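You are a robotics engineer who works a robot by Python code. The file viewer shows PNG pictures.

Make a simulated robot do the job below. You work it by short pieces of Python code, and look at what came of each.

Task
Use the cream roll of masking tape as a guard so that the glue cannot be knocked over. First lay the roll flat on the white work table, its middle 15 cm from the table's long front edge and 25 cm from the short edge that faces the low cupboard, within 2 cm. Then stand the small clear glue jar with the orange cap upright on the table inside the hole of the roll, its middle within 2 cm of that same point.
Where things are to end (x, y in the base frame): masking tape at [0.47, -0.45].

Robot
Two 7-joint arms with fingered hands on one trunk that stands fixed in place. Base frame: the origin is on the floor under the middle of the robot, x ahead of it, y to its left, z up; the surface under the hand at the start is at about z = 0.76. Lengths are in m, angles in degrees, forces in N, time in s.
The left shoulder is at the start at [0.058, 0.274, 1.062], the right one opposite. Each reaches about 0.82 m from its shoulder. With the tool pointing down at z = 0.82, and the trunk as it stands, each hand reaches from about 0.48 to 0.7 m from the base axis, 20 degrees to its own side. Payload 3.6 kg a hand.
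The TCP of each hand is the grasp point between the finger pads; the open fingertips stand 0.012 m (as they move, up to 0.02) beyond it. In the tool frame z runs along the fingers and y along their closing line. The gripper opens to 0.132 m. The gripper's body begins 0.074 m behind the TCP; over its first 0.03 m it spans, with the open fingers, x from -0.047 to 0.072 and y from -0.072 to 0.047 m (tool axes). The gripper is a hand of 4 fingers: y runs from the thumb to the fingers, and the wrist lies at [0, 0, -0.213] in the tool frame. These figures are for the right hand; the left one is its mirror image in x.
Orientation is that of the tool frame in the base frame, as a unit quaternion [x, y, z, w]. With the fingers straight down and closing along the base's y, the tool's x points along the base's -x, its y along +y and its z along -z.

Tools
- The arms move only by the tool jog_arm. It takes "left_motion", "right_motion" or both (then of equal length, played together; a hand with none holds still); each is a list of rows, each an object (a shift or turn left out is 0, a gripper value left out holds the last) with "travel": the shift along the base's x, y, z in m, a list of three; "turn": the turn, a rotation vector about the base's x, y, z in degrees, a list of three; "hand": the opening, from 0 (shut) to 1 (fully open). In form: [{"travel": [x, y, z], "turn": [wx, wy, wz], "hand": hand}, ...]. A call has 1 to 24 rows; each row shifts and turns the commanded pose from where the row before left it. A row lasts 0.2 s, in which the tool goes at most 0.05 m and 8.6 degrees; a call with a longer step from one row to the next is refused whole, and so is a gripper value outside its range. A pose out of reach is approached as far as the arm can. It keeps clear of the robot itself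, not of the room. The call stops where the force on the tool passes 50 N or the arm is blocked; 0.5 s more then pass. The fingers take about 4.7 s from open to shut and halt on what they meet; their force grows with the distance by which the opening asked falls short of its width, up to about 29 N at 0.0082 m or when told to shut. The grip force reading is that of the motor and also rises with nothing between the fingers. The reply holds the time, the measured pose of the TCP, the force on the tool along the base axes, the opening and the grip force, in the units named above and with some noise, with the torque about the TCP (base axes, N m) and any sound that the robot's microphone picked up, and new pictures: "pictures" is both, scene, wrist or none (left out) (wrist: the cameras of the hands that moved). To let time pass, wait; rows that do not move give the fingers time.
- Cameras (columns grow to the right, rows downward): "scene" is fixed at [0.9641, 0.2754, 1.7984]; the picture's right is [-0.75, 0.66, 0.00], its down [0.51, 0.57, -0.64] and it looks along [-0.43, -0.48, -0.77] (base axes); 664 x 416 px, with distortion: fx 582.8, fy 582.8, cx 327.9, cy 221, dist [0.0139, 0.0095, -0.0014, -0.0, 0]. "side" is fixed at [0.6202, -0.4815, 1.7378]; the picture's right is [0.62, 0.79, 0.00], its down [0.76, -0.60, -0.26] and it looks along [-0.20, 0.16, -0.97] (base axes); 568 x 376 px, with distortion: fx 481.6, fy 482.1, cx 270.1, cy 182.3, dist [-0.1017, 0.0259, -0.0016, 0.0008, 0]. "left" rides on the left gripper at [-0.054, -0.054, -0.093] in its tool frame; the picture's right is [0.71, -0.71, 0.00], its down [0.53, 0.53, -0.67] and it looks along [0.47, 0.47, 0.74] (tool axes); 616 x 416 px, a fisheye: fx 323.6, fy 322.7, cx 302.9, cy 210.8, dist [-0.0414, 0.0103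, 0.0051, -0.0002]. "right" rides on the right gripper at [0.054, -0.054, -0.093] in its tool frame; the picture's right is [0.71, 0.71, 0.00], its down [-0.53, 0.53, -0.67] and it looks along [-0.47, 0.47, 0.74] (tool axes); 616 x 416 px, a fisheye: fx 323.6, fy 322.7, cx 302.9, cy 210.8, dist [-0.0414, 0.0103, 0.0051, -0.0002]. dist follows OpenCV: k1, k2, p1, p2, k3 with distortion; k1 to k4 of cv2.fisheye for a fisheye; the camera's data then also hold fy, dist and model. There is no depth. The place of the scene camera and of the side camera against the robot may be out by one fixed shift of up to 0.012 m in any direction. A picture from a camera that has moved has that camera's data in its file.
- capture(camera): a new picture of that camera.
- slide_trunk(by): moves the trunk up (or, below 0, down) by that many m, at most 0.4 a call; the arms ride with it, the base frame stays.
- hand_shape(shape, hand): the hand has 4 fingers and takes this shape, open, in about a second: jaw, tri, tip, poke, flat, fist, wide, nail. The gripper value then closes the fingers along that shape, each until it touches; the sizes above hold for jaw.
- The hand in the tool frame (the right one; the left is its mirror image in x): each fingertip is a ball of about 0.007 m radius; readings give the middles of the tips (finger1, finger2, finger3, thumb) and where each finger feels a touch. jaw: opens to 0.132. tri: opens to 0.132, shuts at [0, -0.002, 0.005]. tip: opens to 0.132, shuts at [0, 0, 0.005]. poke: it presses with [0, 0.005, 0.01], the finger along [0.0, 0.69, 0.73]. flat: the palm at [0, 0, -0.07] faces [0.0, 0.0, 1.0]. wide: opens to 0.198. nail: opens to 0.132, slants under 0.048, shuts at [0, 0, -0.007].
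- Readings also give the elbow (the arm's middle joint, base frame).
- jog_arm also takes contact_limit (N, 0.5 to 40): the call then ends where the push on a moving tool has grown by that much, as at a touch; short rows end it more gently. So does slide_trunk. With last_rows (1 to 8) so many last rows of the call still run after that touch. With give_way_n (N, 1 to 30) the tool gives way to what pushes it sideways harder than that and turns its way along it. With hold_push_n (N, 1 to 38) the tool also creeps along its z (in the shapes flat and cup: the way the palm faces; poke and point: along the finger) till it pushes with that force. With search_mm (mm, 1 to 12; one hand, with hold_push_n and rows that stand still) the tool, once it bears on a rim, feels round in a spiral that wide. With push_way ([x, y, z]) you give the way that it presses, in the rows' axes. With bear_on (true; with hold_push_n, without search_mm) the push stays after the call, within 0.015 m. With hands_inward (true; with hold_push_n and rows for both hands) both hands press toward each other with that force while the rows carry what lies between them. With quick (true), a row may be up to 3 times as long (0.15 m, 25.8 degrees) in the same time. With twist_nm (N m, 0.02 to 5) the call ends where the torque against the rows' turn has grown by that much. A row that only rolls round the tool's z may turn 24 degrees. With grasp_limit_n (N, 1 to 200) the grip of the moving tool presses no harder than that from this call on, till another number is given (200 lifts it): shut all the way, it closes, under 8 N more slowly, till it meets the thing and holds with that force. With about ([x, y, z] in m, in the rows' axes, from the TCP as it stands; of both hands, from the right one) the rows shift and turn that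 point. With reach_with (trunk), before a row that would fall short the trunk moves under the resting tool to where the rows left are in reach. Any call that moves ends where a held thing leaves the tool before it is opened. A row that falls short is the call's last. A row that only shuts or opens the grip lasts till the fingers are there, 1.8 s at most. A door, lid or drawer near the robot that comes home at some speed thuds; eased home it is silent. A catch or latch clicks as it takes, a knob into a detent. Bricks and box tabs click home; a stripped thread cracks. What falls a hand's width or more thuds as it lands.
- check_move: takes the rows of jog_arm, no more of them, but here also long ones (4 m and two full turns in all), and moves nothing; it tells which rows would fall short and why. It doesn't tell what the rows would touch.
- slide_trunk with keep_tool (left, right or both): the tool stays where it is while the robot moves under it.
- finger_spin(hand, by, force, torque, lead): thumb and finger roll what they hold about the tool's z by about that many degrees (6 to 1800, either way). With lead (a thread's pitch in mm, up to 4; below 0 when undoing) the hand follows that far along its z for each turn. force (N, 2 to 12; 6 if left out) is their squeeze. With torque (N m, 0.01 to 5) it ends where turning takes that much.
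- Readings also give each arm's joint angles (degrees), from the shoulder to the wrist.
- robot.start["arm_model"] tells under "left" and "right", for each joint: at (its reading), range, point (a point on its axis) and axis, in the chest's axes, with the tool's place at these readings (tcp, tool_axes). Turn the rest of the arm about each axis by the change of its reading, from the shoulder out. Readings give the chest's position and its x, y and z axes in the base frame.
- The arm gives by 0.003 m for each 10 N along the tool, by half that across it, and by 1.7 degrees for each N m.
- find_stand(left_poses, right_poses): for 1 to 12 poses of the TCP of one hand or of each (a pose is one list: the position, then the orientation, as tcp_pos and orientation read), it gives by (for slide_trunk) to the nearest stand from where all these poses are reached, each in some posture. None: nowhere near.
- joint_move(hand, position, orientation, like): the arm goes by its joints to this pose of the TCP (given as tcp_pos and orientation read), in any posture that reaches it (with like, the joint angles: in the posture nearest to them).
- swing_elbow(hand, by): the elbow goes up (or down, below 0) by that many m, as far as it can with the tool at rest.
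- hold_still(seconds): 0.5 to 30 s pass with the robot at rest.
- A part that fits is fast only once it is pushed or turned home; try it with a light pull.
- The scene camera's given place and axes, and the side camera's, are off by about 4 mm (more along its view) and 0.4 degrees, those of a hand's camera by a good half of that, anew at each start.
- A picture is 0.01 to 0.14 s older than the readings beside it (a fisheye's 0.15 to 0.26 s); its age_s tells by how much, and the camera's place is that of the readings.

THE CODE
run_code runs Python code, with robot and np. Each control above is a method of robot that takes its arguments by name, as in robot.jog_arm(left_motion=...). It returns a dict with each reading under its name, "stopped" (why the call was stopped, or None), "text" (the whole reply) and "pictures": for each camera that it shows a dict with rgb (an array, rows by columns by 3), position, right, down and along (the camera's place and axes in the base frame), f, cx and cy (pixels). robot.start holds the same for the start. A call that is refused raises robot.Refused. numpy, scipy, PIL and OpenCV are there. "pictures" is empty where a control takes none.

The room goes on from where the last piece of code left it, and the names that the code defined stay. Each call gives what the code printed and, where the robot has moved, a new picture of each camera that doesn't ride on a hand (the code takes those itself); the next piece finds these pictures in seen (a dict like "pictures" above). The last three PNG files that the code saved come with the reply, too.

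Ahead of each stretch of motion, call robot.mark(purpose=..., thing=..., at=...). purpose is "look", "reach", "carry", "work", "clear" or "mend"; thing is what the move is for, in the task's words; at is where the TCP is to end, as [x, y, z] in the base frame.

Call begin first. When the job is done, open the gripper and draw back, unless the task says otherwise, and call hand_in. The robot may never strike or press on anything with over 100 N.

Request:
begin()

```text
The code runs in /workdir/runs/start0.
time: 0.0
left_tcp_pos: [0.4121, -0.0772, 1.0445]
left_orientation: [0.0, 1.0, 0.0, 0.0]
left_ft_force: [-0.8, -0.5, 0.1]
left_wrist_torque: [0.02, -0.04, -0.01]
left_opening: 0.132
left_gripper_force: 0.1
left_shape: jaw
left_fingertips: [[-0.0733, 0.0003, 0.0052], [0.0004, 0.0726, 0.0056], [0.0734, -0.0006, 0.0053], [-0.0002, -0.0733, 0.0045]]
left_joint angles: [117.1, 14.5, -61.7, 65.9, -74.7, 105.8, -9.3]
left_elbow: [0.3406, 0.1916, 1.1741]
right_tcp_pos: [0.3329, -0.4182, 1.031]
right_orientation: [0.0, 1.0, 0.001, -0.001]
right_ft_force: [0.0, 0.0, -0.3]
right_wrist_torque: [-0.03, 0.05, 0.02]
right_opening: 0.1319
right_gripper_force: 0.2
right_shape: jaw
right_fingertips: [[0.0723, 0.0002, 0.005], [0.0002, 0.0731, 0.0056], [-0.0718, 0.0002, 0.0045], [0.0, -0.0732, 0.0047]]
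right_joint angles: [54.0, 97.1, -13.4, 115.4, -64.2, 114.5, 133.5]
right_elbow: [0.1279, -0.5768, 1.1131]
trunk travel left (down, up): [-0.313, 0.362]
chest position: [0.0196, 0.0003, 1.0367]
chest axes: [[0.9962, 0.0002, -0.0865], [-0.0002, 1.0, 0.0001], [0.0865, 0.0, 0.9962]]
at 0 s; pictures: scene, side
```

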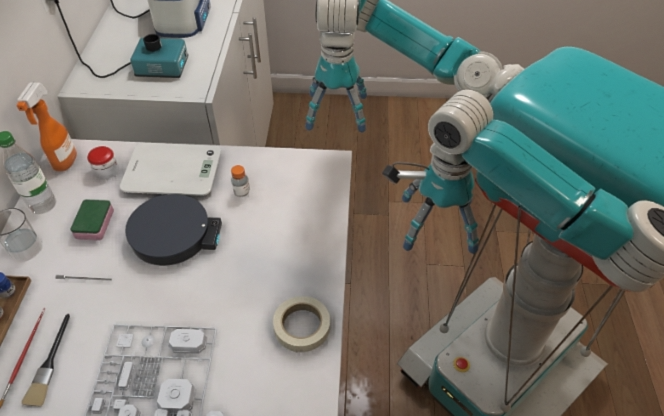

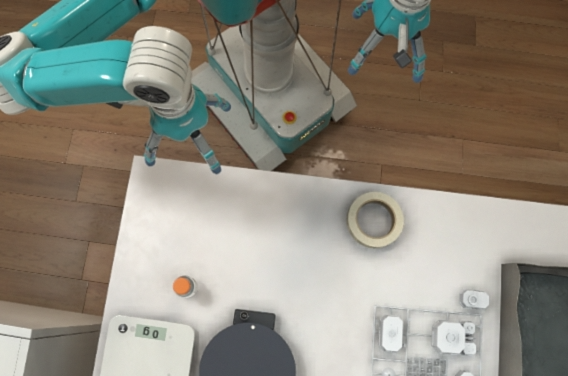

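```python
import cv2, json
from PIL import Image
print(robot.start.keys())
P=robot.start['pictures']
for k,v in P.items():
    print(k,{a:b for a,b in v.items() if a!='rgb'})
print(robot.start['arm_model'])
def up(img,name,s=2,box=None):
    if box: img=img[box[1]:box[3],box[0]:box[2]]
    Image.fromarray(cv2.resize(np.asarray(img).astype(np.uint8),None,fx=s,fy=s,interpolation=cv2.INTER_CUBIC)).save(name)
up(P['scene']['rgb'],'a.png',2); up(P['side']['rgb'],'b.png',2)
```

```text
dict_keys(['stopped', 'text', 'time', 'left_tcp_pos', 'left_orientation', 'left_ft_force', 'left_wrist_torque', 'left_opening', 'left_gripper_force', 'left_shape', 'left_fingertips', 'left_joint angles', 'left_elbow', 'right_tcp_pos', 'right_orientation', 'right_ft_force', 'right_wrist_torque', 'right_opening', 'right_gripper_force', 'right_shape', 'right_fingertips', 'right_joint angles', 'right_elbow', 'trunk travel left (down, up)', 'chest position', 'chest axes', 'pictures', 'arm_model'])
scene {'position': array([0.9641, 0.2754, 1.7984]), 'right': array([-0.7478,  0.6639,  0.    ]), 'down': array([ 0.5085,  0.5727, -0.643 ]), 'along': array([-0.4269, -0.4808, -0.7659]), 'f': 582.8, 'cx': 327.9, 'cy': 221.0, 'fy': 582.8, 'dist': array([ 0.0139,  0.0095, -0.0014, -0.    ,  0.    ]), 'model': 'radial', 'age_s': 0.11}
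right {'position': array([ 0.2792, -0.4726,  1.1238]), 'right': array([-7.078e-01,  7.065e-01,  3.000e-04]), 'down': array([0.5261, 0.5268, 0.6675]), 'along': array([ 0.4714,  0.4726, -0.7445]), 'f': 323.6, 'cx': 302.9, 'cy': 210.8, 'fy': 322.7, 'dist': array([-0.0414,  0.0103,  0.0051, -0.0002]), 'model': 'fisheye', 'age_s': 0.237}
left {'position': array([ 0.4651, -0.1309,  1.1389]), 'right': array([-0.7081, -0.7061,  0.0009]), 'down': array([-0.5248,  0.5271,  0.6683]), 'along': array([-0.4724,  0.4728, -0.7438]), 'f': 323.6, 'cx': 302.9, 'cy': 210.8, 'fy': 322.7, 'dist': array([-0.0414,  0.0103,  0.0051, -0.0002]), 'model': 'fisheye', 'age_s': 0.22}
side {'position': array([ 0.6202, -0.4815,  1.7378]), 'right': array([0.6167, 0.7872, 0.    ]), 'down': array([ 0.7611, -0.5962, -0.2555]), 'along': array([-0.2011,  0.1576, -0.9668]), 'f': 481.6, 'cx': 270.1, 'cy': 182.3, 'fy': 482.1, 'dist': array([-0.1017,  0.0259, -0.0016,  0.0008,  0.    ]), 'model': 'radial', 'age_s': 0.136}
{'left': {'at': [117.1, 14.46, -61.75, 65.95, -74.7, 105.82, -9.28], 'range': [[-66.0, 170.0], [-23.0, 147.0], [-147.0, 147.0], [2.0, 144.0], [-164.0, 164.0], [-115.0, 115.0], [-172.0, 172.0]], 'point': [[0.019, 0.2147, 0.0014], [0.0369, 0.274, 0.0294], [0.1201, 0.2572, 0.0688], [0.3068, 0.1899, 0.1645], [0.3456, 0.109, 0.2005], [0.3713, -0.0769, 0.2564], [0.376, -0.0769, 0.2016]], 'axis': [[0.0002, -0.9554, -0.2955], [-0.4563, -0.263, 0.8501], [-0.8888, 0.1799, -0.4214], [0.382, -0.217, -0.8983], [-0.1312, 0.9495, -0.2851], [0.9832, 0.1615, 0.0853], [-0.0865, 0.0001, 0.9963]], 'slides': [False, False, False, False, False, False, False], 'tcp': [0.3897, -0.0769, 0.0443], 'tool_axes': [[-0.9963, -0.0003, -0.0865], [-0.0003, 1.0, -0.0002], [0.0865, -0.0001, -0.9963]]}, 'right': {'at': [53.99, 97.1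, -13.37, 115.43, -64.18, 114.53, 133.47], 'range': [[-66.0, 170.0], [-23.0, 147.0], [-147.0, 147.0], [2.0, 144.0], [-164.0, 164.0], [-115.0, 115.0], [-172.0, 172.0]], 'point': [[0.019, -0.2145, 0.0015], [0.0353, -0.2801, 0.0094], [0.0485, -0.371, 0.0274], [0.1014, -0.5763, 0.0874], [0.1719, -0.5412, 0.1435], [0.2937, -0.4186, 0.2357], [0.2984, -0.4186, 0.1809]], 'axis': [[-0.0003, -0.9553, 0.2956], [-0.5873, -0.2391, -0.7733], [0.1415, -0.971, 0.1928], [-0.6396, 0.059, 0.7665], [0.6216, 0.6262, 0.4705], [-0.6857, 0.7255, -0.0597], [0.0864, -0.0003, -0.9963]], 'slides': [False, False, False, False, False, False, False], 'tcp': [0.312, -0.4187, 0.0236], 'tool_axes': [[-0.9963, -0.0004, -0.0864], [-0.0004, 1.0, -0.0003], [0.0864, -0.0003, -0.9963]]}}
at 0 s; pictures: a.png, b.png
```

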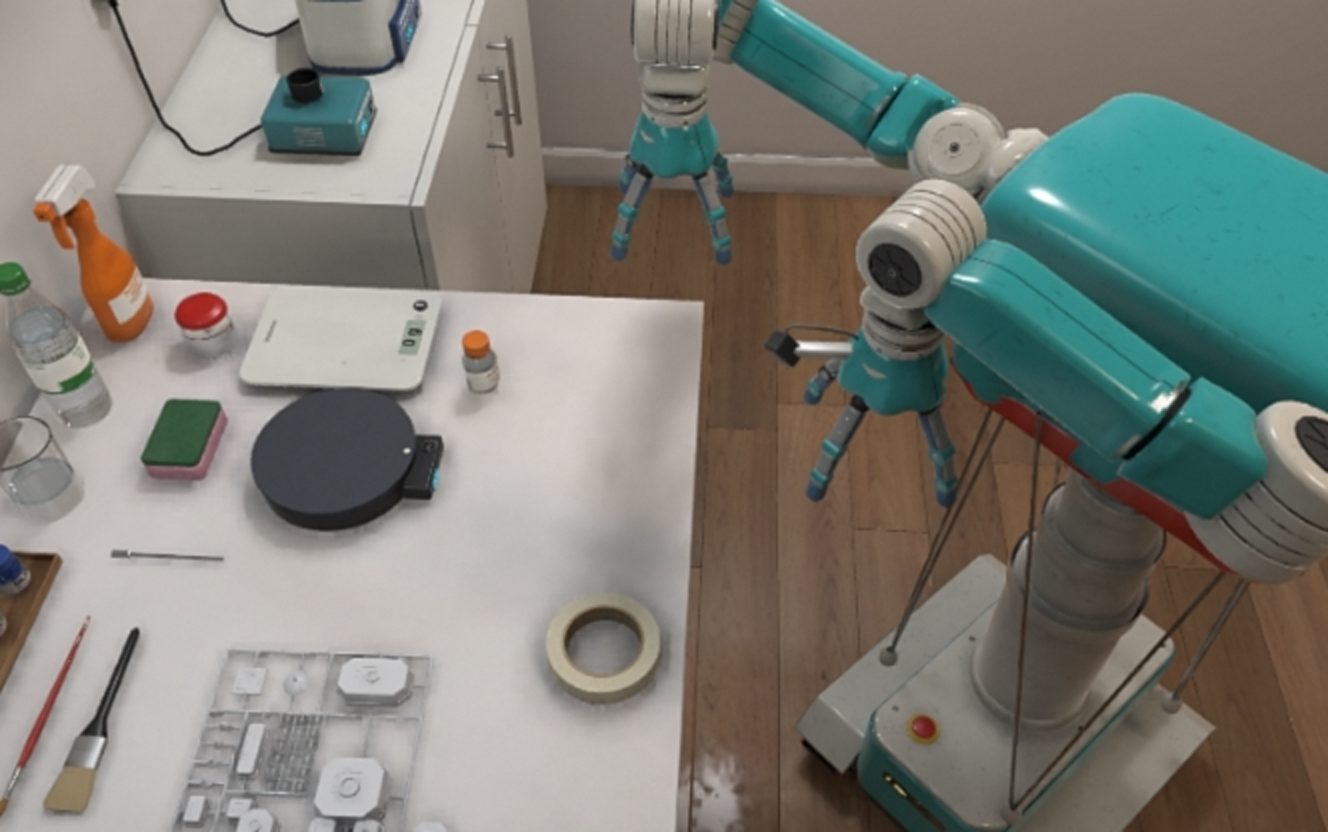

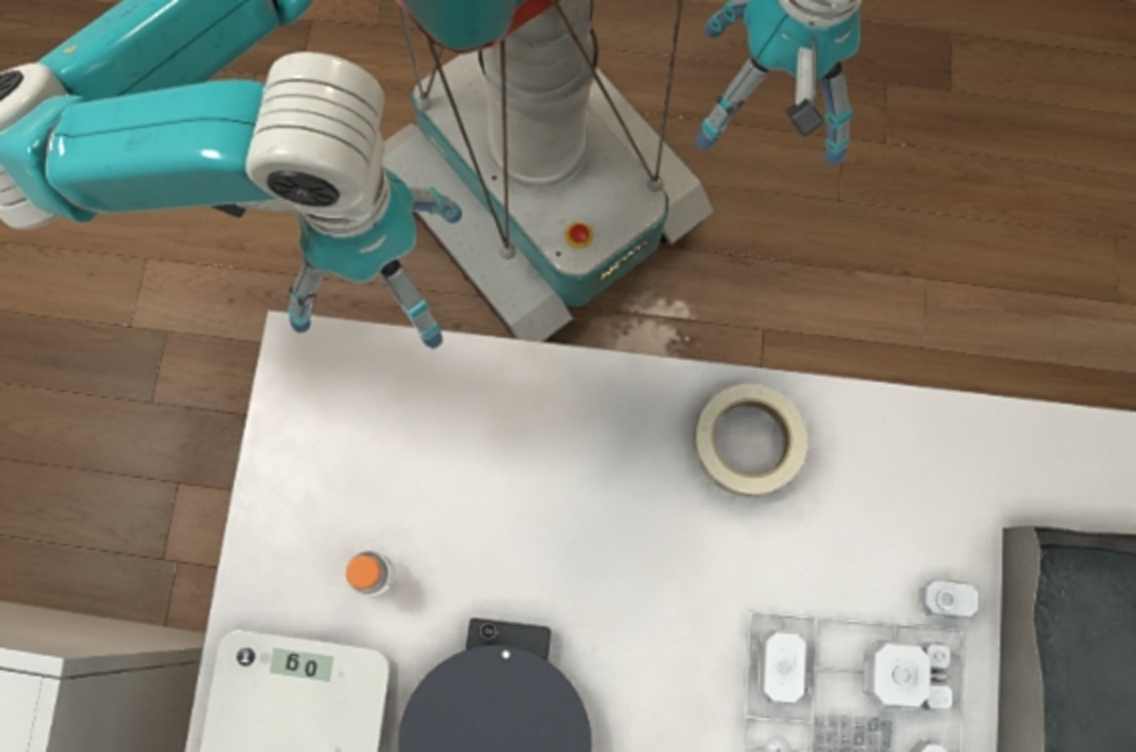

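```python
def Kmat(c): return np.array([[c['f'],0,c['cx']],[0,c.get('fy',c['f']),c['cy']],[0,0,1.]])
def Rm(c): return np.stack([c['right'],c['down'],c['along']],1)
def ray(c,uv):
    p=np.array(uv,float).reshape(-1,1,2)
    if c['model']=='fisheye': n=cv2.fisheye.undistortPoints(p,Kmat(c),np.array(c['dist'],float).reshape(4,1))
    else: n=cv2.undistortPoints(p,Kmat(c),np.array(c['dist'],float))
    n=n.reshape(-1,2); d=np.c_[n,np.ones(len(n))]@Rm(c).T
    return d/np.linalg.norm(d,axis=1)[:,None]
def onz(c,uv,z):
    d=ray(c,uv); o=np.array(c['position']); return o+d*((z-o[2])/d[:,2])[:,None]
def proj(c,X):
    X=np.array(X,float).reshape(-1,3); Y=(X-c['position'])@Rm(c)
    if c['model']=='fisheye': p,_=cv2.fisheye.projectPoints(Y.reshape(-1,1,3),np.zeros(3),np.zeros(3),Kmat(c),np.array(c['dist'],float).reshape(4,1))
    else: p,_=cv2.projectPoints(Y.reshape(-1,1,3),np.zeros(3),np.zeros(3),Kmat(c),np.array(c['dist'],float))
    return p.reshape(-1,2)
def tri(obs):
    A=np.zeros((3,3));b=np.zeros(3)
    for c,uv in obs:
        d=ray(c,uv)[0];M=np.eye(3)-np.outer(d,d);A+=M;b+=M@c['position']
    X=np.linalg.solve(A,b)
    return X,[np.round(proj(c,X)[0]-uv,1) for c,uv in obs]
sc,sd=P['scene'],P['side']
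print('corner',tri([(sc,(351.3,150.5)),(sd,(133.8,155.3))]))
print('cap',tri([(sc,(237.8,170)),(sd,(181.5,285.7))]))
print('tape',tri([(sc,(301.5,321)),(sd,(376,219.5))]))
up(P['left']['rgb'],'a.png',2); up(P['right']['rgb'],'b.png',2)
def crop(img,c,r,s): 
    return cv2.resize(np.asarray(img)[c[1]-r:c[1]+r,c[0]-r:c[0]+r].astype(np.uint8),None,fx=s,fy=s,interpolation=cv2.INTER_CUBIC)
im=np.vstack([np.hstack([crop(sc['rgb'],(302,323),40,8),crop(sd['rgb'],(376,220),40,8)]),np.hstack([crop(sc['rgb'],(240,180),20,16),crop(sd['rgb'],(184,286),20,16)])])
Image.fromarray(im).save('c.png')
```

```text
corner (array([ 0.18543915, -0.51483574,  0.75974628]), [array([-1.1,  0.6]), array([-0.4, -1.5])])
cap (array([ 0.48455669, -0.58415079,  0.83643239]), [array([-1.2,  0.4]), array([-0.3, -1.5])])
tape (array([ 0.61219715, -0.20398246,  0.78232315]), [array([-1.3,  0.5]), array([-0.3, -1.3])])
at 0 s; pictures: a.png, b.png, c.png
```

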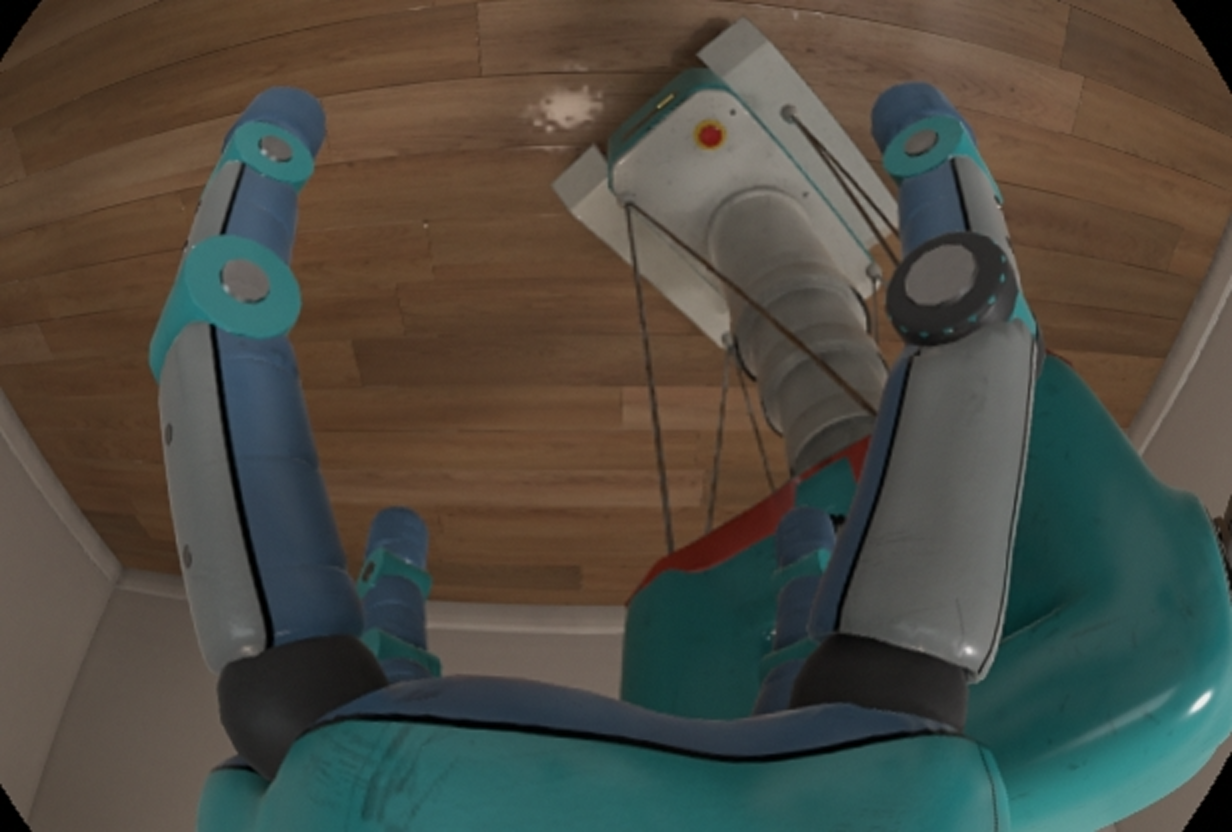

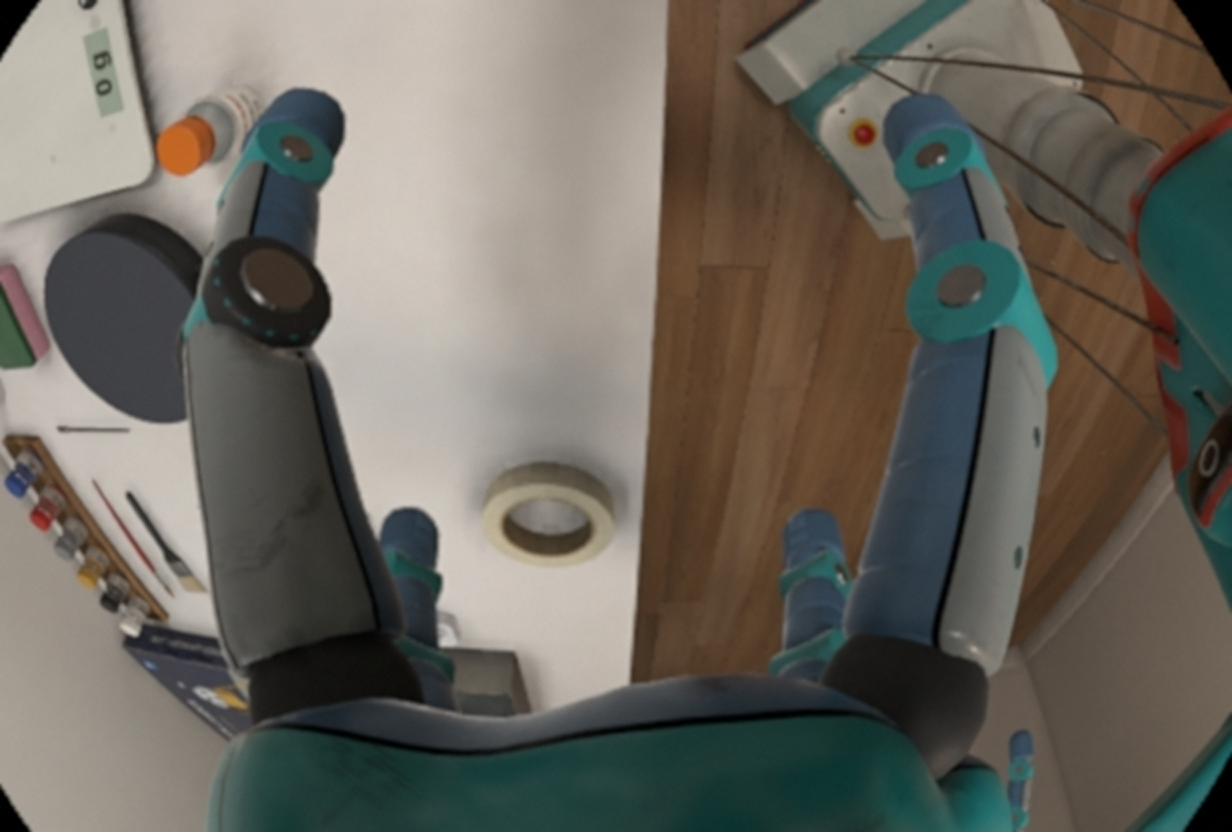

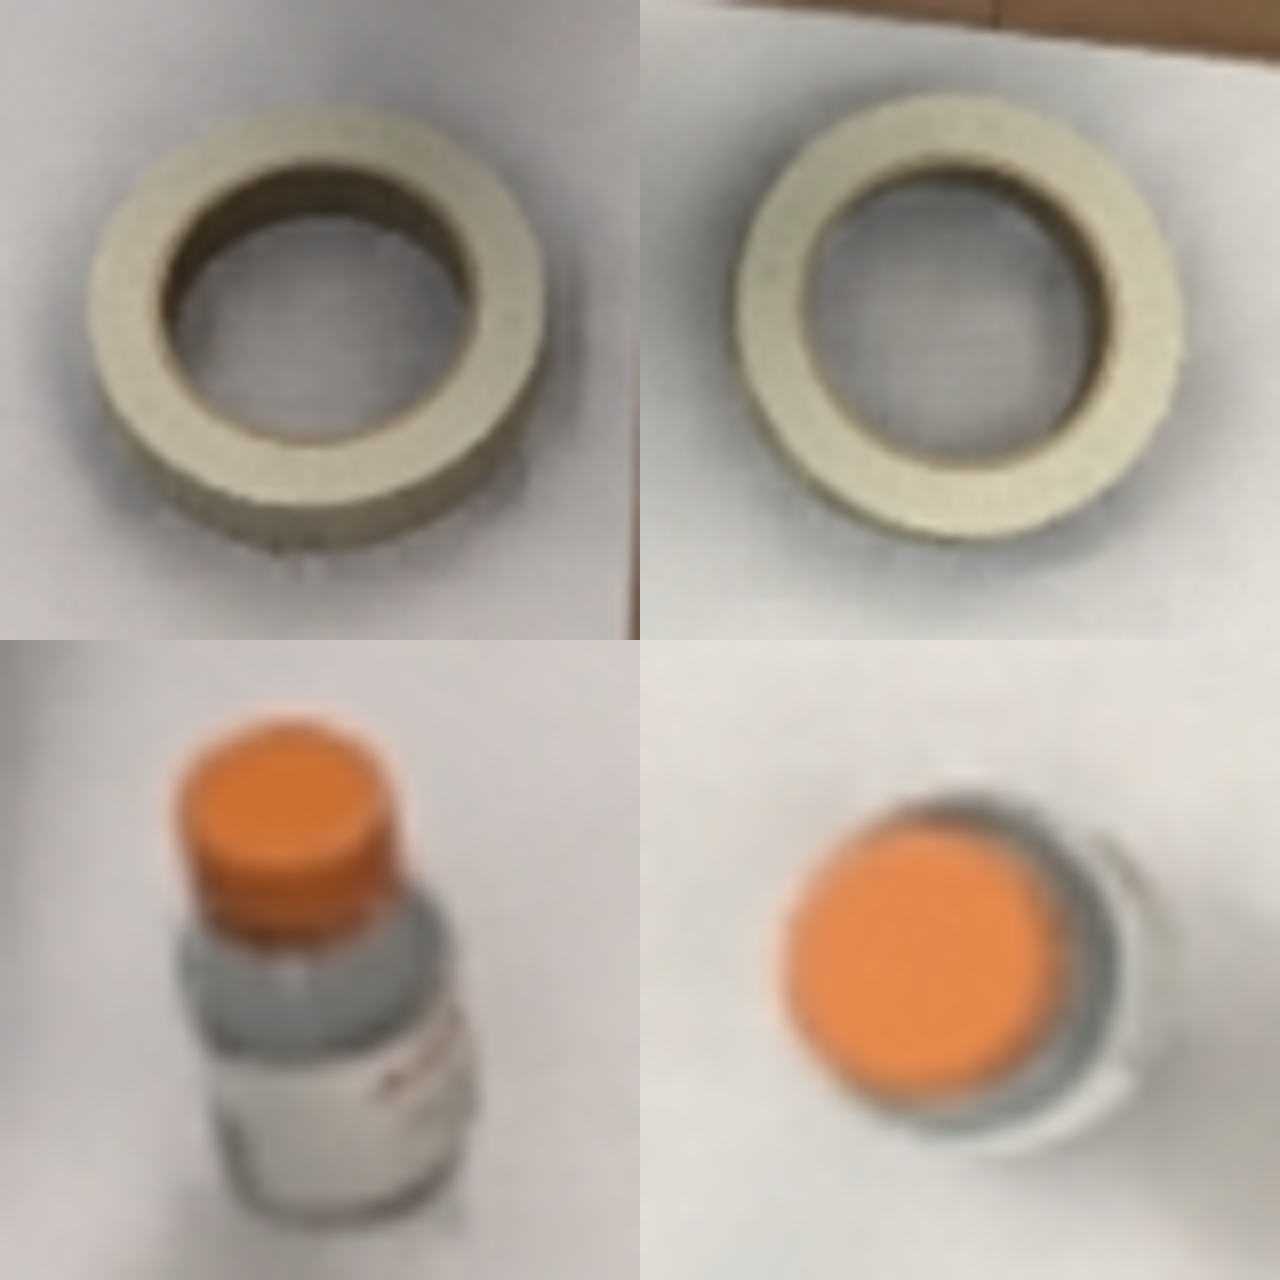

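```python
from scipy.spatial.transform import Rotation as Ro
from scipy.ndimage import map_coordinates
from scipy.optimize import least_squares
rc=P['right']
def edge_pts(c,a,b,n=25,w=5):
    g=np.asarray(c['rgb']).astype(float).mean(2)
    a=np.array(a,float);b=np.array(b,float);d=(b-a)/np.linalg.norm(b-a);nn=np.array([-d[1],d[0]])
    out=[]
    for t in np.linspace(0,1,n):
        p=a+(b-a)*t; s=np.arange(-w,w+.01,.1)
        v=np.mean([map_coordinates(g,[p[1]+s*nn[1]+k*d[1],p[0]+s*nn[0]+k*d[0]],order=3) for k in (-1,0,1)],0)
        gr=np.abs(np.gradient(v)); i=gr.argmax(); out.append(p+s[i]*nn)
    return np.array(out)
def fitline(X):
    m=X.mean(0);u,s,vt=np.linalg.svd(X-m);d=vt[0]
    return m,d,np.std((X-m)@np.array([-d[1],d[0]]))
for z in (0.755,0.76):
  for nm,c,f,s in [('scene',sc,((351,156),(338,410)),((225,146),(346,150))),('side',sd,((175,160),(560,205)),((132,163),(105,305)))]:
    F=onz(c,edge_pts(c,*f),z)[:,:2];S=onz(c,edge_pts(c,*s),z)[:,:2]
    m1,d1,e1=fitline(F);m2,d2,e2=fitline(S)
    if d1[0]<0:d1=-d1
    if d2[0]<0:d2=-d2
    t=np.linalg.solve(np.c_[d1,-d2],m2-m1);C=m1+t[0]*d1
    print(z,nm,C,np.degrees(np.arctan2(d1[1],d1[0])),np.degrees(np.arctan2(d2[1],d2[0])),e1,e2,'target',C+.25*d1+.15*np.array([d1[1],-d1[0]]))
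  F=onz(rc,edge_pts(rc,(333,5),(317,330),w=6),z)[:,:2];m1,d1,e1=fitline(F)
  if d1[0]<0:d1=-d1
  print('hand',m1,np.degrees(np.arctan2(d1[1],d1[0])),e1,(np.array([.47,-.45])-m1)@np.array([d1[1],-d1[0]]))
def cp(c,r,s,p): return (c[0]-r+(p[0]+.5)/s-.5,c[1]-r+(p[1]+.5)/s-.5)
tsc=cp((302,323),40,8,(317,303));tsd=cp((376,220),40,8,(320,314));trc=(548/2-.25,526/2-.25)
csc=cp((240,180),20,16,(284,155));csd=cp((184,286),20,16,(281,322));crc=(181/2-.25,148/2-.25)
print(tri([(sc,tsc),(sd,tsd)]),tri([(sc,tsc),(sd,tsd),(rc,trc)]))
print(tri([(sc,csc),(sd,csd)]),tri([(sc,csc),(sd,csd),(rc,crc)]))
for z in (.78,.784): print(onz(sc,tsc,z),onz(sd,tsd,z),onz(rc,trc,z))
for z in (.83,.836): print(onz(sc,csc,z),onz(sd,csd,z),onz(rc,crc,z))
def dist(c,a,b,z): return np.linalg.norm(onz(c,a,z)-onz(c,b,z))
print('OD',dist(sc,cp((302,323),40,8,(88,305)),cp((302,323),40,8,(546,305)),.783),dist(sd,cp((376,220),40,8,(96,314)),cp((376,220),40,8,(545,314)),.783))
print('ID',dist(sc,cp((302,323),40,8,(160,305)),cp((302,323),40,8,(477,305)),.783))
print('cap',dist(sc,cp((240,180),20,16,(178,160)),cp((240,180),20,16,(393,150)),.835),dist(sd,cp((184,286),20,16,(281,180)),cp((184,286),20,16,(281,462)),.835))
print('body',dist(sc,cp((240,180),20,16,(180,340)),cp((240,180),20,16,(455,310)),.805))
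# fingertip projections
ims=[]
for side_ in ('right','left'):
    R=Ro.from_quat(robot.start[side_+'_orientation']).as_matrix()
    T=np.array(robot.start[side_+'_fingertips'])@R.T+robot.start[side_+'_tcp_pos']
    row=[]
    for c in (sc,sd):
        uv=proj(c,T);m=uv.mean(0).astype(int);m[1]=max(m[1],60)
        im=crop(c['rgb'],m,60,5).copy()
        for p in uv:
            q=(p-m+60+.5)*5-.5;cv2.circle(im,(int(q[0]),int(q[1])),3,(255,0,0),-1)
        row.append(im)
    ims.append(np.hstack(row))
Image.fromarray(np.vstack(ims)).save('a.png')
```

```text
0.755 scene [ 0.17704531 -0.51830408] 44.75406048588554 -45.03601315478477 0.00037759273475125745 0.0005268035541155338 target [ 0.46018893 -0.44880814]
0.755 side [ 0.18534704 -0.51586838] 44.99292182016409 -44.96994463433841 0.000252836980661679 0.00017408669867791842 target [ 0.46819848 -0.44519265]
hand [ 0.46239953 -0.24361104] 44.828310457075496 0.00035143093584525525 0.15173390667320674
0.76 scene [ 0.18081689 -0.51450063] 44.75406048588556 -45.03601315478479 0.0003757833005229939 0.0005242790977511604 target [ 0.46396052 -0.44500469]
0.76 side [ 0.18755935 -0.51569353] 44.992921820164085 -44.96994463433841 0.00025155067123625035 0.00017320103171271635 target [ 0.4704108 -0.4450178]
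hand [ 0.45991581 -0.24671555] 44.828310457075496 0.00034666641664995713 0.15128310341646825
(array([ 0.61140171, -0.20449925,  0.7835011 ]), [array([-0.9,  0.3]), array([-0.2, -0.9])]) (array([ 0.6118493 , -0.20553897,  0.78278701]), [array([-1.4,  0.3]), array([-0.5, -0.3]), array([1.3, 0.3])])
(array([ 0.48481537, -0.5845878 ,  0.8389918 ]), [array([-1. ,  0.3]), array([-0.3, -1.3])]) (array([ 0.48375401, -0.58508496,  0.83606741]), [array([-0.6,  0.9]), array([-0.5, -1.5]), array([-1.4,  0.3])])
[[ 0.60840006 -0.20550074  0.78      ]] [[ 0.61307478 -0.20431534  0.78      ]] [[ 0.61548134 -0.20540368  0.78      ]]
[[ 0.60979716 -0.20361189  0.784     ]] [[ 0.61310454 -0.20547293  0.784     ]] [[ 0.61156882 -0.20851243  0.784     ]]
[[ 0.47796947 -0.59182061  0.83      ]] [[ 0.48574036 -0.58661429  0.83      ]] [[ 0.4866713  -0.58601505  0.83      ]]
[[ 0.48098143 -0.5864475   0.836     ]] [[ 0.48662905 -0.58591955  0.836     ]] [[ 0.48243431 -0.58369888  0.836     ]]
OD 0.11386716010301026 0.11446314271852409
ID 0.07881345463545823
cap 0.031155549015718452 0.03225504701078082
body 0.040482553069100265
at 0 s; pictures: a.png
```

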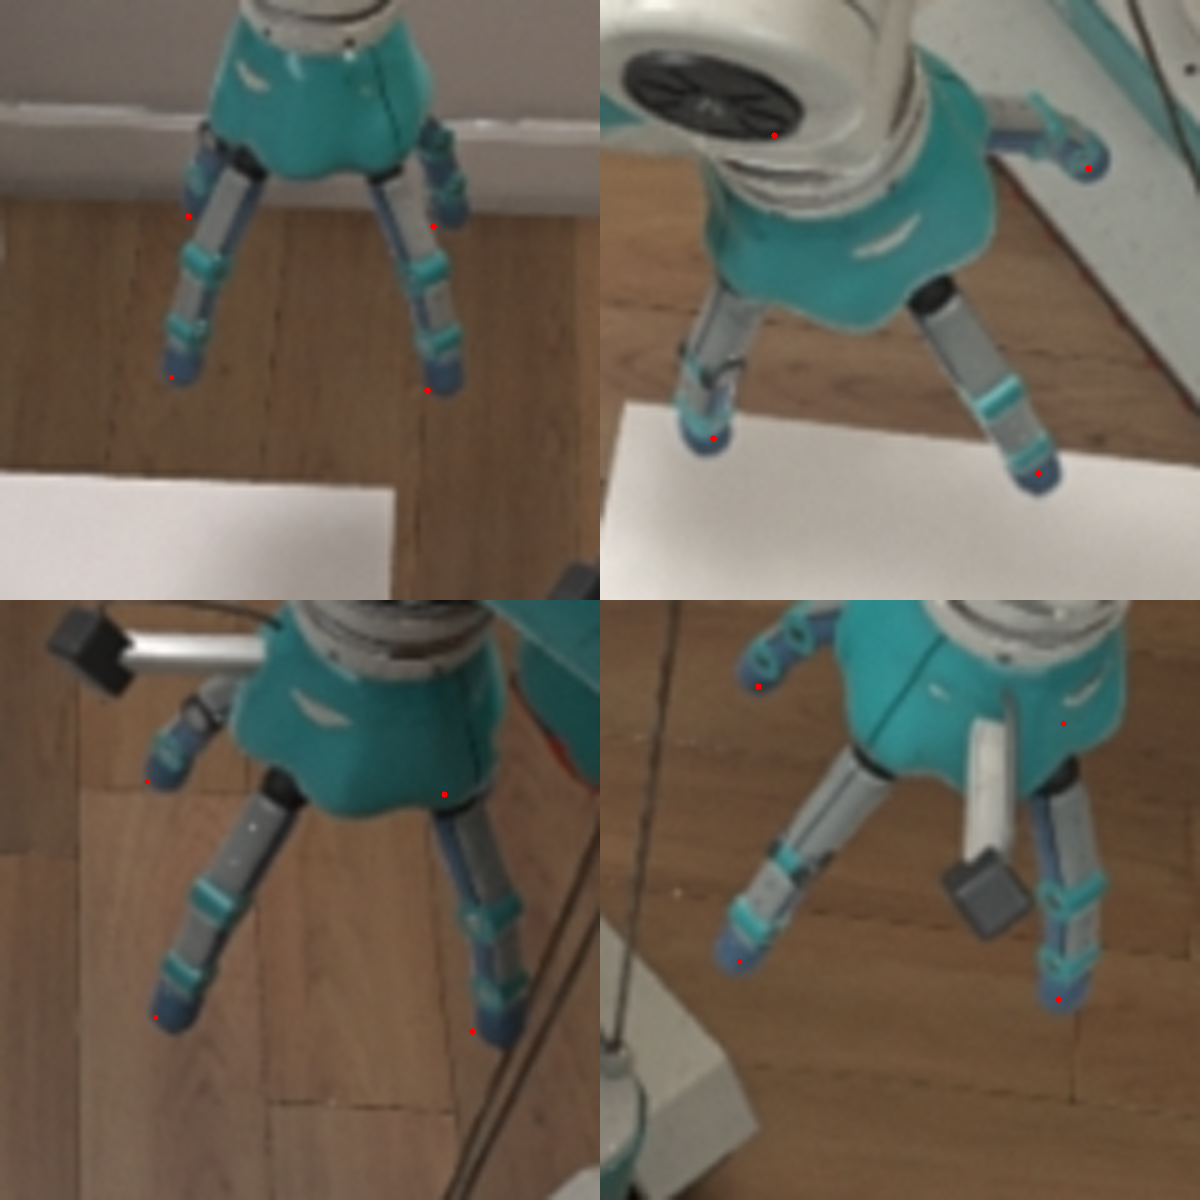

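```python
p0=np.array(robot.start['right_tcp_pos'])
W=[p0,[.613,-.205,.86],[.613,-.205,.779],[.613,-.205,.82],[.47,-.447,.82],[.47,-.447,.779],[.47,-.447,.88],[.485,-.585,.88],[.485,-.585,.81],[.485,-.585,.87],[.47,-.447,.87],[.47,-.447,.81],[.47,-.447,.92],[.40,-.43,1.0]]
W=np.array(W,float)
r=robot.check_move(right_motion=[{'travel':d.tolist()} for d in np.diff(W,axis=0)])
print(r['text'])
# jar profile from scene camera
J=onz(sc,csc,.836)[0]
im=crop(sc['rgb'],(240,180),20,20).copy()
for z,rad in [(.836,.0155),(.818,.0155),(.81,.02),(.80,.02),(.76,.02)]:
    a=np.linspace(0,2*np.pi,60);X=np.c_[J[0]+rad*np.cos(a),J[1]+rad*np.sin(a),np.full(60,z)]
    q=((proj(sc,X)-[240,180]+20+.5)*20-.5).astype(np.int32);cv2.polylines(im,[q],True,(0,0,255),1)
Image.fromarray(np.hstack([im,crop(rc['rgb'],(104,64),40,10)])).save('a.png')
```

```text
every row is in reach
right fingertips at the last pose, as now bent (base frame): [[0.327, -0.431, 0.996], [0.399, -0.358, 0.996], [0.471, -0.43, 0.996], [0.399, -0.503, 0.996]]
at 0 s; pictures: scene, side, a.png
```

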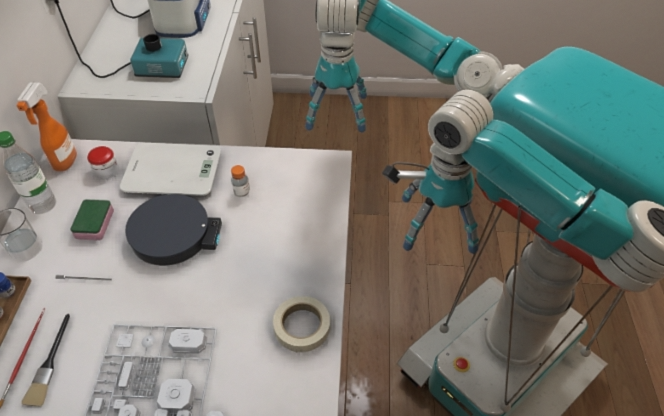

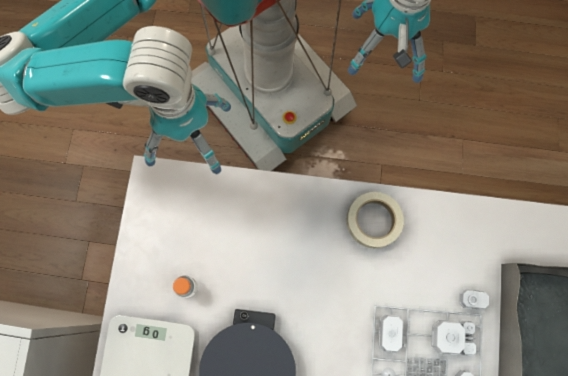

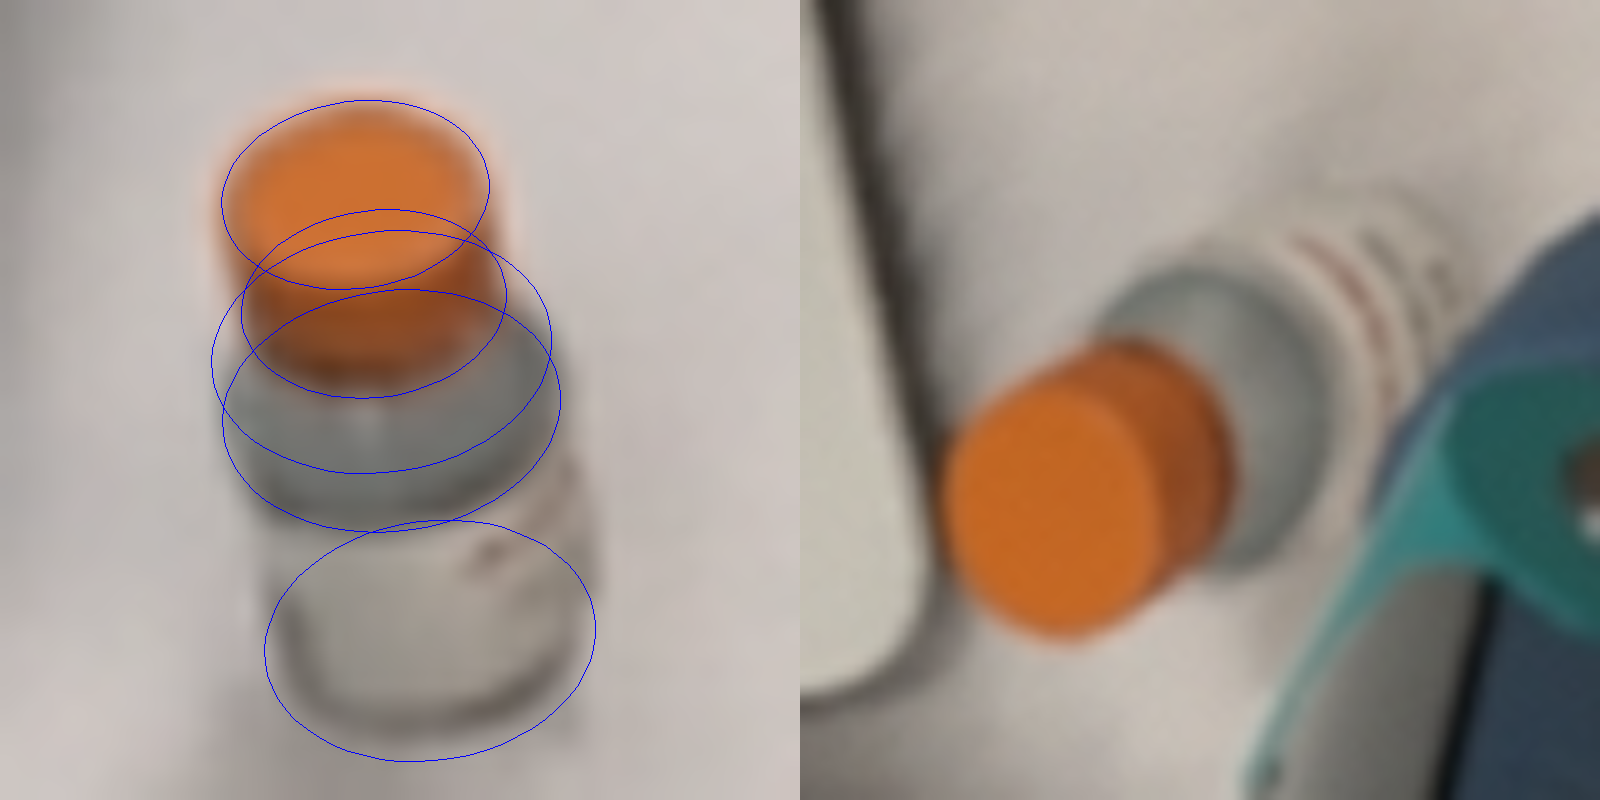

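```python
from math import comb
cmd=p0.copy()
def bez(ctrl,n):
    ctrl=np.array(ctrl,float);k=len(ctrl)-1;t=np.linspace(0,1,400)
    B=sum(comb(k,i)*((1-t)**(k-i)*t**i)[:,None]*ctrl[i] for i in range(k+1))
    L=np.r_[0,np.cumsum(np.linalg.norm(np.diff(B,axis=0),axis=1))]
    v=np.sin(np.pi*(np.arange(n)+.5)/n)**.7;s=np.r_[0,np.cumsum(v)]/v.sum()*L[-1]
    return np.stack([np.interp(s,L,B[:,j]) for j in range(3)],1)
def rows(pts,hand=None):
    D=np.diff(pts,axis=0);out=[]
    for i,d in enumerate(D):
        r={'travel':[float(x) for x in d]}
        if hand is not None: r['hand']=float(hand if np.isscalar(hand) else hand[i])
        out.append(r)
    print('max step',np.linalg.norm(D,axis=1).max())
    return out
def show(r):
    print('\n'.join(l for l in r['text'].split('\n') if not l.startswith('left_')))
robot.mark(purpose='reach',thing='cream roll of masking tape',at=[.613,-.205,.779])
goal=np.array([.613,-.205,.835])
r=robot.jog_arm(right_motion=rows(bez([cmd,[.50,-.35,.96],[.613,-.205,.91],goal],14)))
cmd=goal;show(r)
c1=robot.capture(camera='right')['pictures']['right']
up(c1['rgb'],'a.png',2)
```

```text
max step 0.042091397765910164
time: 4.0
right_tcp_pos: [0.6111, -0.2049, 0.8373]
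right_orientation: [-0.001, 1.0, 0.001, -0.001]
right_ft_force: [-0.3, -0.6, 0.5]
right_wrist_torque: [-0.01, 0.0, -0.01]
right_opening: 0.1319
right_gripper_force: 0.2
right_shape: jaw
right_fingertips: [[0.0723, 0.0002, 0.005], [0.0002, 0.0731, 0.0056], [-0.0718, 0.0002, 0.0045], [0.0, -0.0732, 0.0047]]
right_joint angles: [86.5, 36.6, -66.6, 56.5, -94.2, 92.5, 126.6]
right_elbow: [0.3614, -0.3552, 1.0446]
right joints allow a turn about the tool's z of: [40.0, -290.0]
trunk travel left (down, up): [-0.313, 0.362]
chest position: [0.0189, -0.0005, 1.0359]
chest axes: [[0.9962, 0.0002, -0.0875], [-0.0002, 1.0, 0.0], [0.0875, 0.0, 0.9962]]
at 4 s; pictures: scene, side, a.png
```

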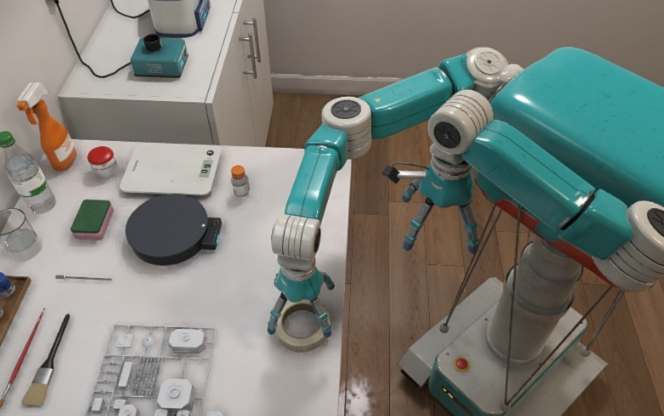

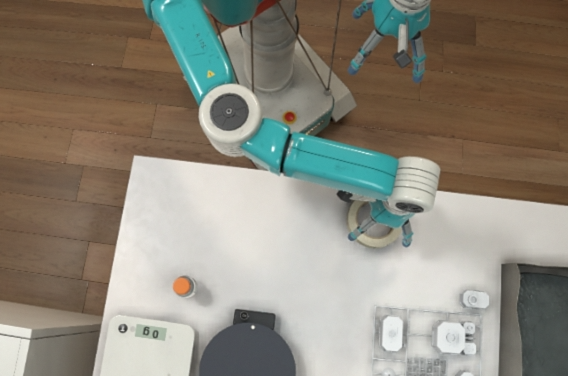

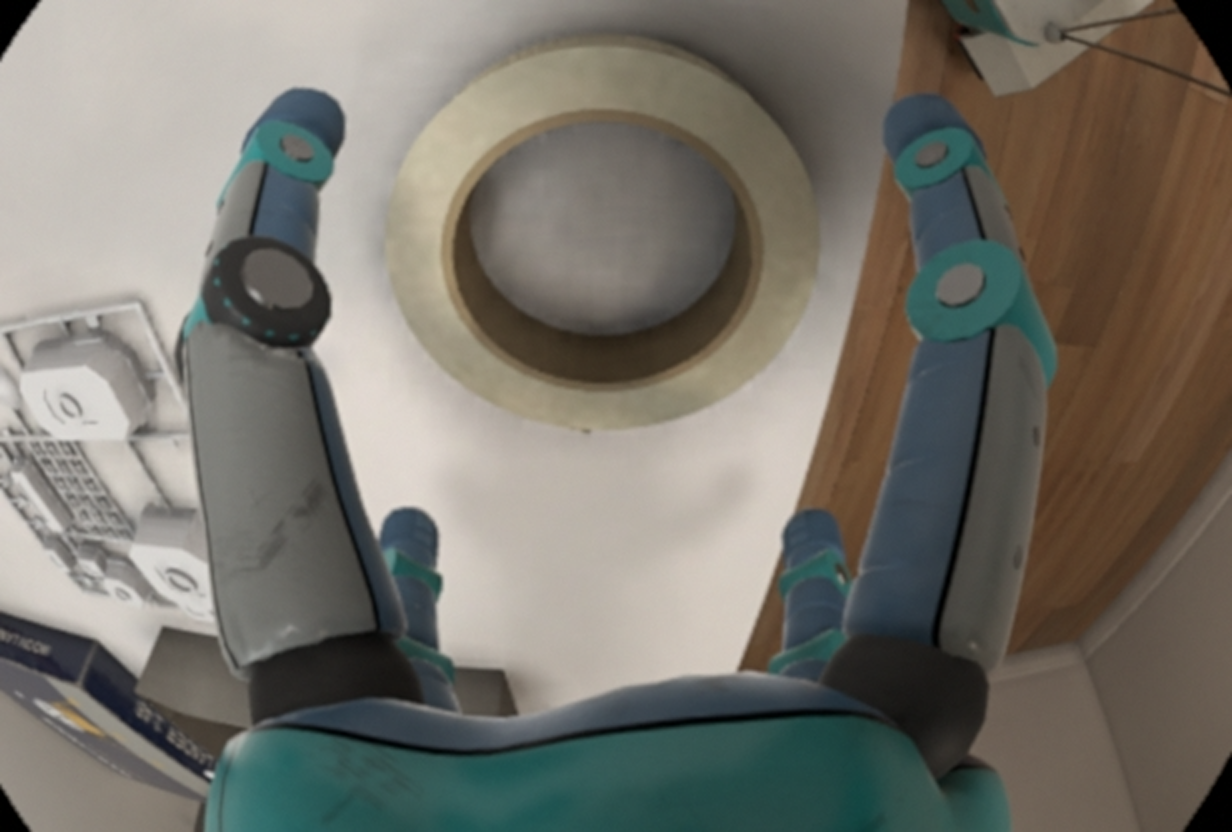

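```python
def circ(X):
    A=np.c_[2*X[:,:2],np.ones(len(X))];s=np.linalg.lstsq(A,(X[:,:2]**2).sum(1),rcond=None)[0]
    rr=np.sqrt(s[2]+s[0]**2+s[1]**2);return s[:2].round(4),round(2*rr,4),round(np.std(np.linalg.norm(X[:,:2]-s[:2],axis=1)),5)
outer=np.array([(387,245),(820,240),(604,429),(604,45),(430,356),(770,362),(440,112),(770,118)])/2-.25
inner=np.array([(453,250),(752,245),(604,384),(604,122)])/2-.25
bot=np.array([(604,335),(471,225),(735,215),(510,298),(695,298)])/2-.25
for z in (.78,.783,.786): print(z,circ(onz(c1,outer,z)),circ(onz(c1,inner,z)))
for z in (.754,.757,.76,.763): print(z,circ(onz(c1,bot,z)))
print(c1['position'])
```

```text
0.78 (array([ 0.6161, -0.204 ]), np.float64(0.1162), np.float64(0.00024)) (array([ 0.6164, -0.2038]), np.float64(0.079), np.float64(1e-05))
0.783 (array([ 0.615 , -0.2051]), np.float64(0.1139), np.float64(0.00023)) (array([ 0.6152, -0.2049]), np.float64(0.0774), np.float64(1e-05))
0.786 (array([ 0.6139, -0.2062]), np.float64(0.1115), np.float64(0.00023)) (array([ 0.6141, -0.206 ]), np.float64(0.0759), np.float64(1e-05))
0.754 (array([ 0.6162, -0.2041]), np.float64(0.0784), np.float64(0.00044))
0.757 (array([ 0.6153, -0.205 ]), np.float64(0.0771), np.float64(0.00043))
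0.76 (array([ 0.6143, -0.206 ]), np.float64(0.0758), np.float64(0.00042))
0.763 (array([ 0.6133, -0.2069]), np.float64(0.0744), np.float64(0.00041))
[ 0.5596 -0.2596  0.93  ]
at 4 s; pictures: none, as the robot has not moved
```

```python
goal=np.array([.6147,-.2053,.7785])
r=robot.jog_arm(right_motion=rows(bez([cmd,goal],6)))
cmd=goal;show(r)
if not r['stopped'] and np.linalg.norm(r['right_ft_force'])<4:
    r=robot.jog_arm(right_motion=[{'hand':0.72}],grasp_limit_n=14)
    show(r)
c2=robot.capture(camera='right')['pictures']['right']
up(c2['rgb'],'a.png',2)
```

```text
max step 0.012837381720464317
time: 5.4
right_tcp_pos: [0.614, -0.2063, 0.7783]
right_orientation: [0.0, 1.0, 0.001, -0.002]
right_ft_force: [-0.4, -0.2, 0.0]
right_wrist_torque: [-0.04, -0.01, 0.01]
right_opening: 0.1319
right_gripper_force: 0.1
right_shape: jaw
right_fingertips: [[0.0723, 0.0002, 0.005], [0.0002, 0.0731, 0.0056], [-0.0718, 0.0002, 0.0045], [0.0, -0.0732, 0.0047]]
right_joint angles: [82.0, 34.3, -68.4, 54.2, -96.4, 87.0, 125.5]
right_elbow: [0.36, -0.348, 1.0142]
right joints allow a turn about the tool's z of: [50.0, -290.0]
trunk travel left (down, up): [-0.313, 0.362]
chest position: [0.0189, -0.0006, 1.0359]
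chest axes: [[0.9962, 0.0001, -0.0875], [-0.0001, 1.0, 0.0001], [0.0875, -0.0001, 0.9962]]
time: 6.8
right_tcp_pos: [0.6138, -0.2063, 0.7797]
right_orientation: [0.0, 1.0, 0.0, -0.001]
right_ft_force: [0.7, 0.2, 0.9]
right_mean force: [-0.2, -0.05, -0.03]
right_wrist_torque: [-0.1, 0.01, -0.04]
right_opening: 0.1054
right_gripper_force: 14.5
right_shape: jaw
right_fingertips: [[0.0582, -0.0002, 0.0047], [0.0006, 0.0568, 0.0059], [-0.0594, -0.0004, 0.0059], [-0.0006, -0.0602, 0.0065]]
right_touch: [[0.0539, 0.0008, 0.005], [0.0001, 0.0527, 0.0059], [-0.055, -0.0004, 0.0063], [0.0003, -0.0559, 0.0012]]
right_joint angles: [82.1, 34.2, -68.4, 54.3, -96.4, 87.1, 125.6]
right_elbow: [0.3623, -0.3488, 1.0106]
right joints allow a turn about the tool's z of: [50.0, -290.0]
trunk travel left (down, up): [-0.313, 0.362]
chest position: [0.0189, -0.0005, 1.0359]
chest axes: [[0.9962, 0.0001, -0.0874], [-0.0001, 1.0, 0.0], [0.0874, 0.0, 0.9962]]
at 7 s; pictures: scene, side, a.png
```

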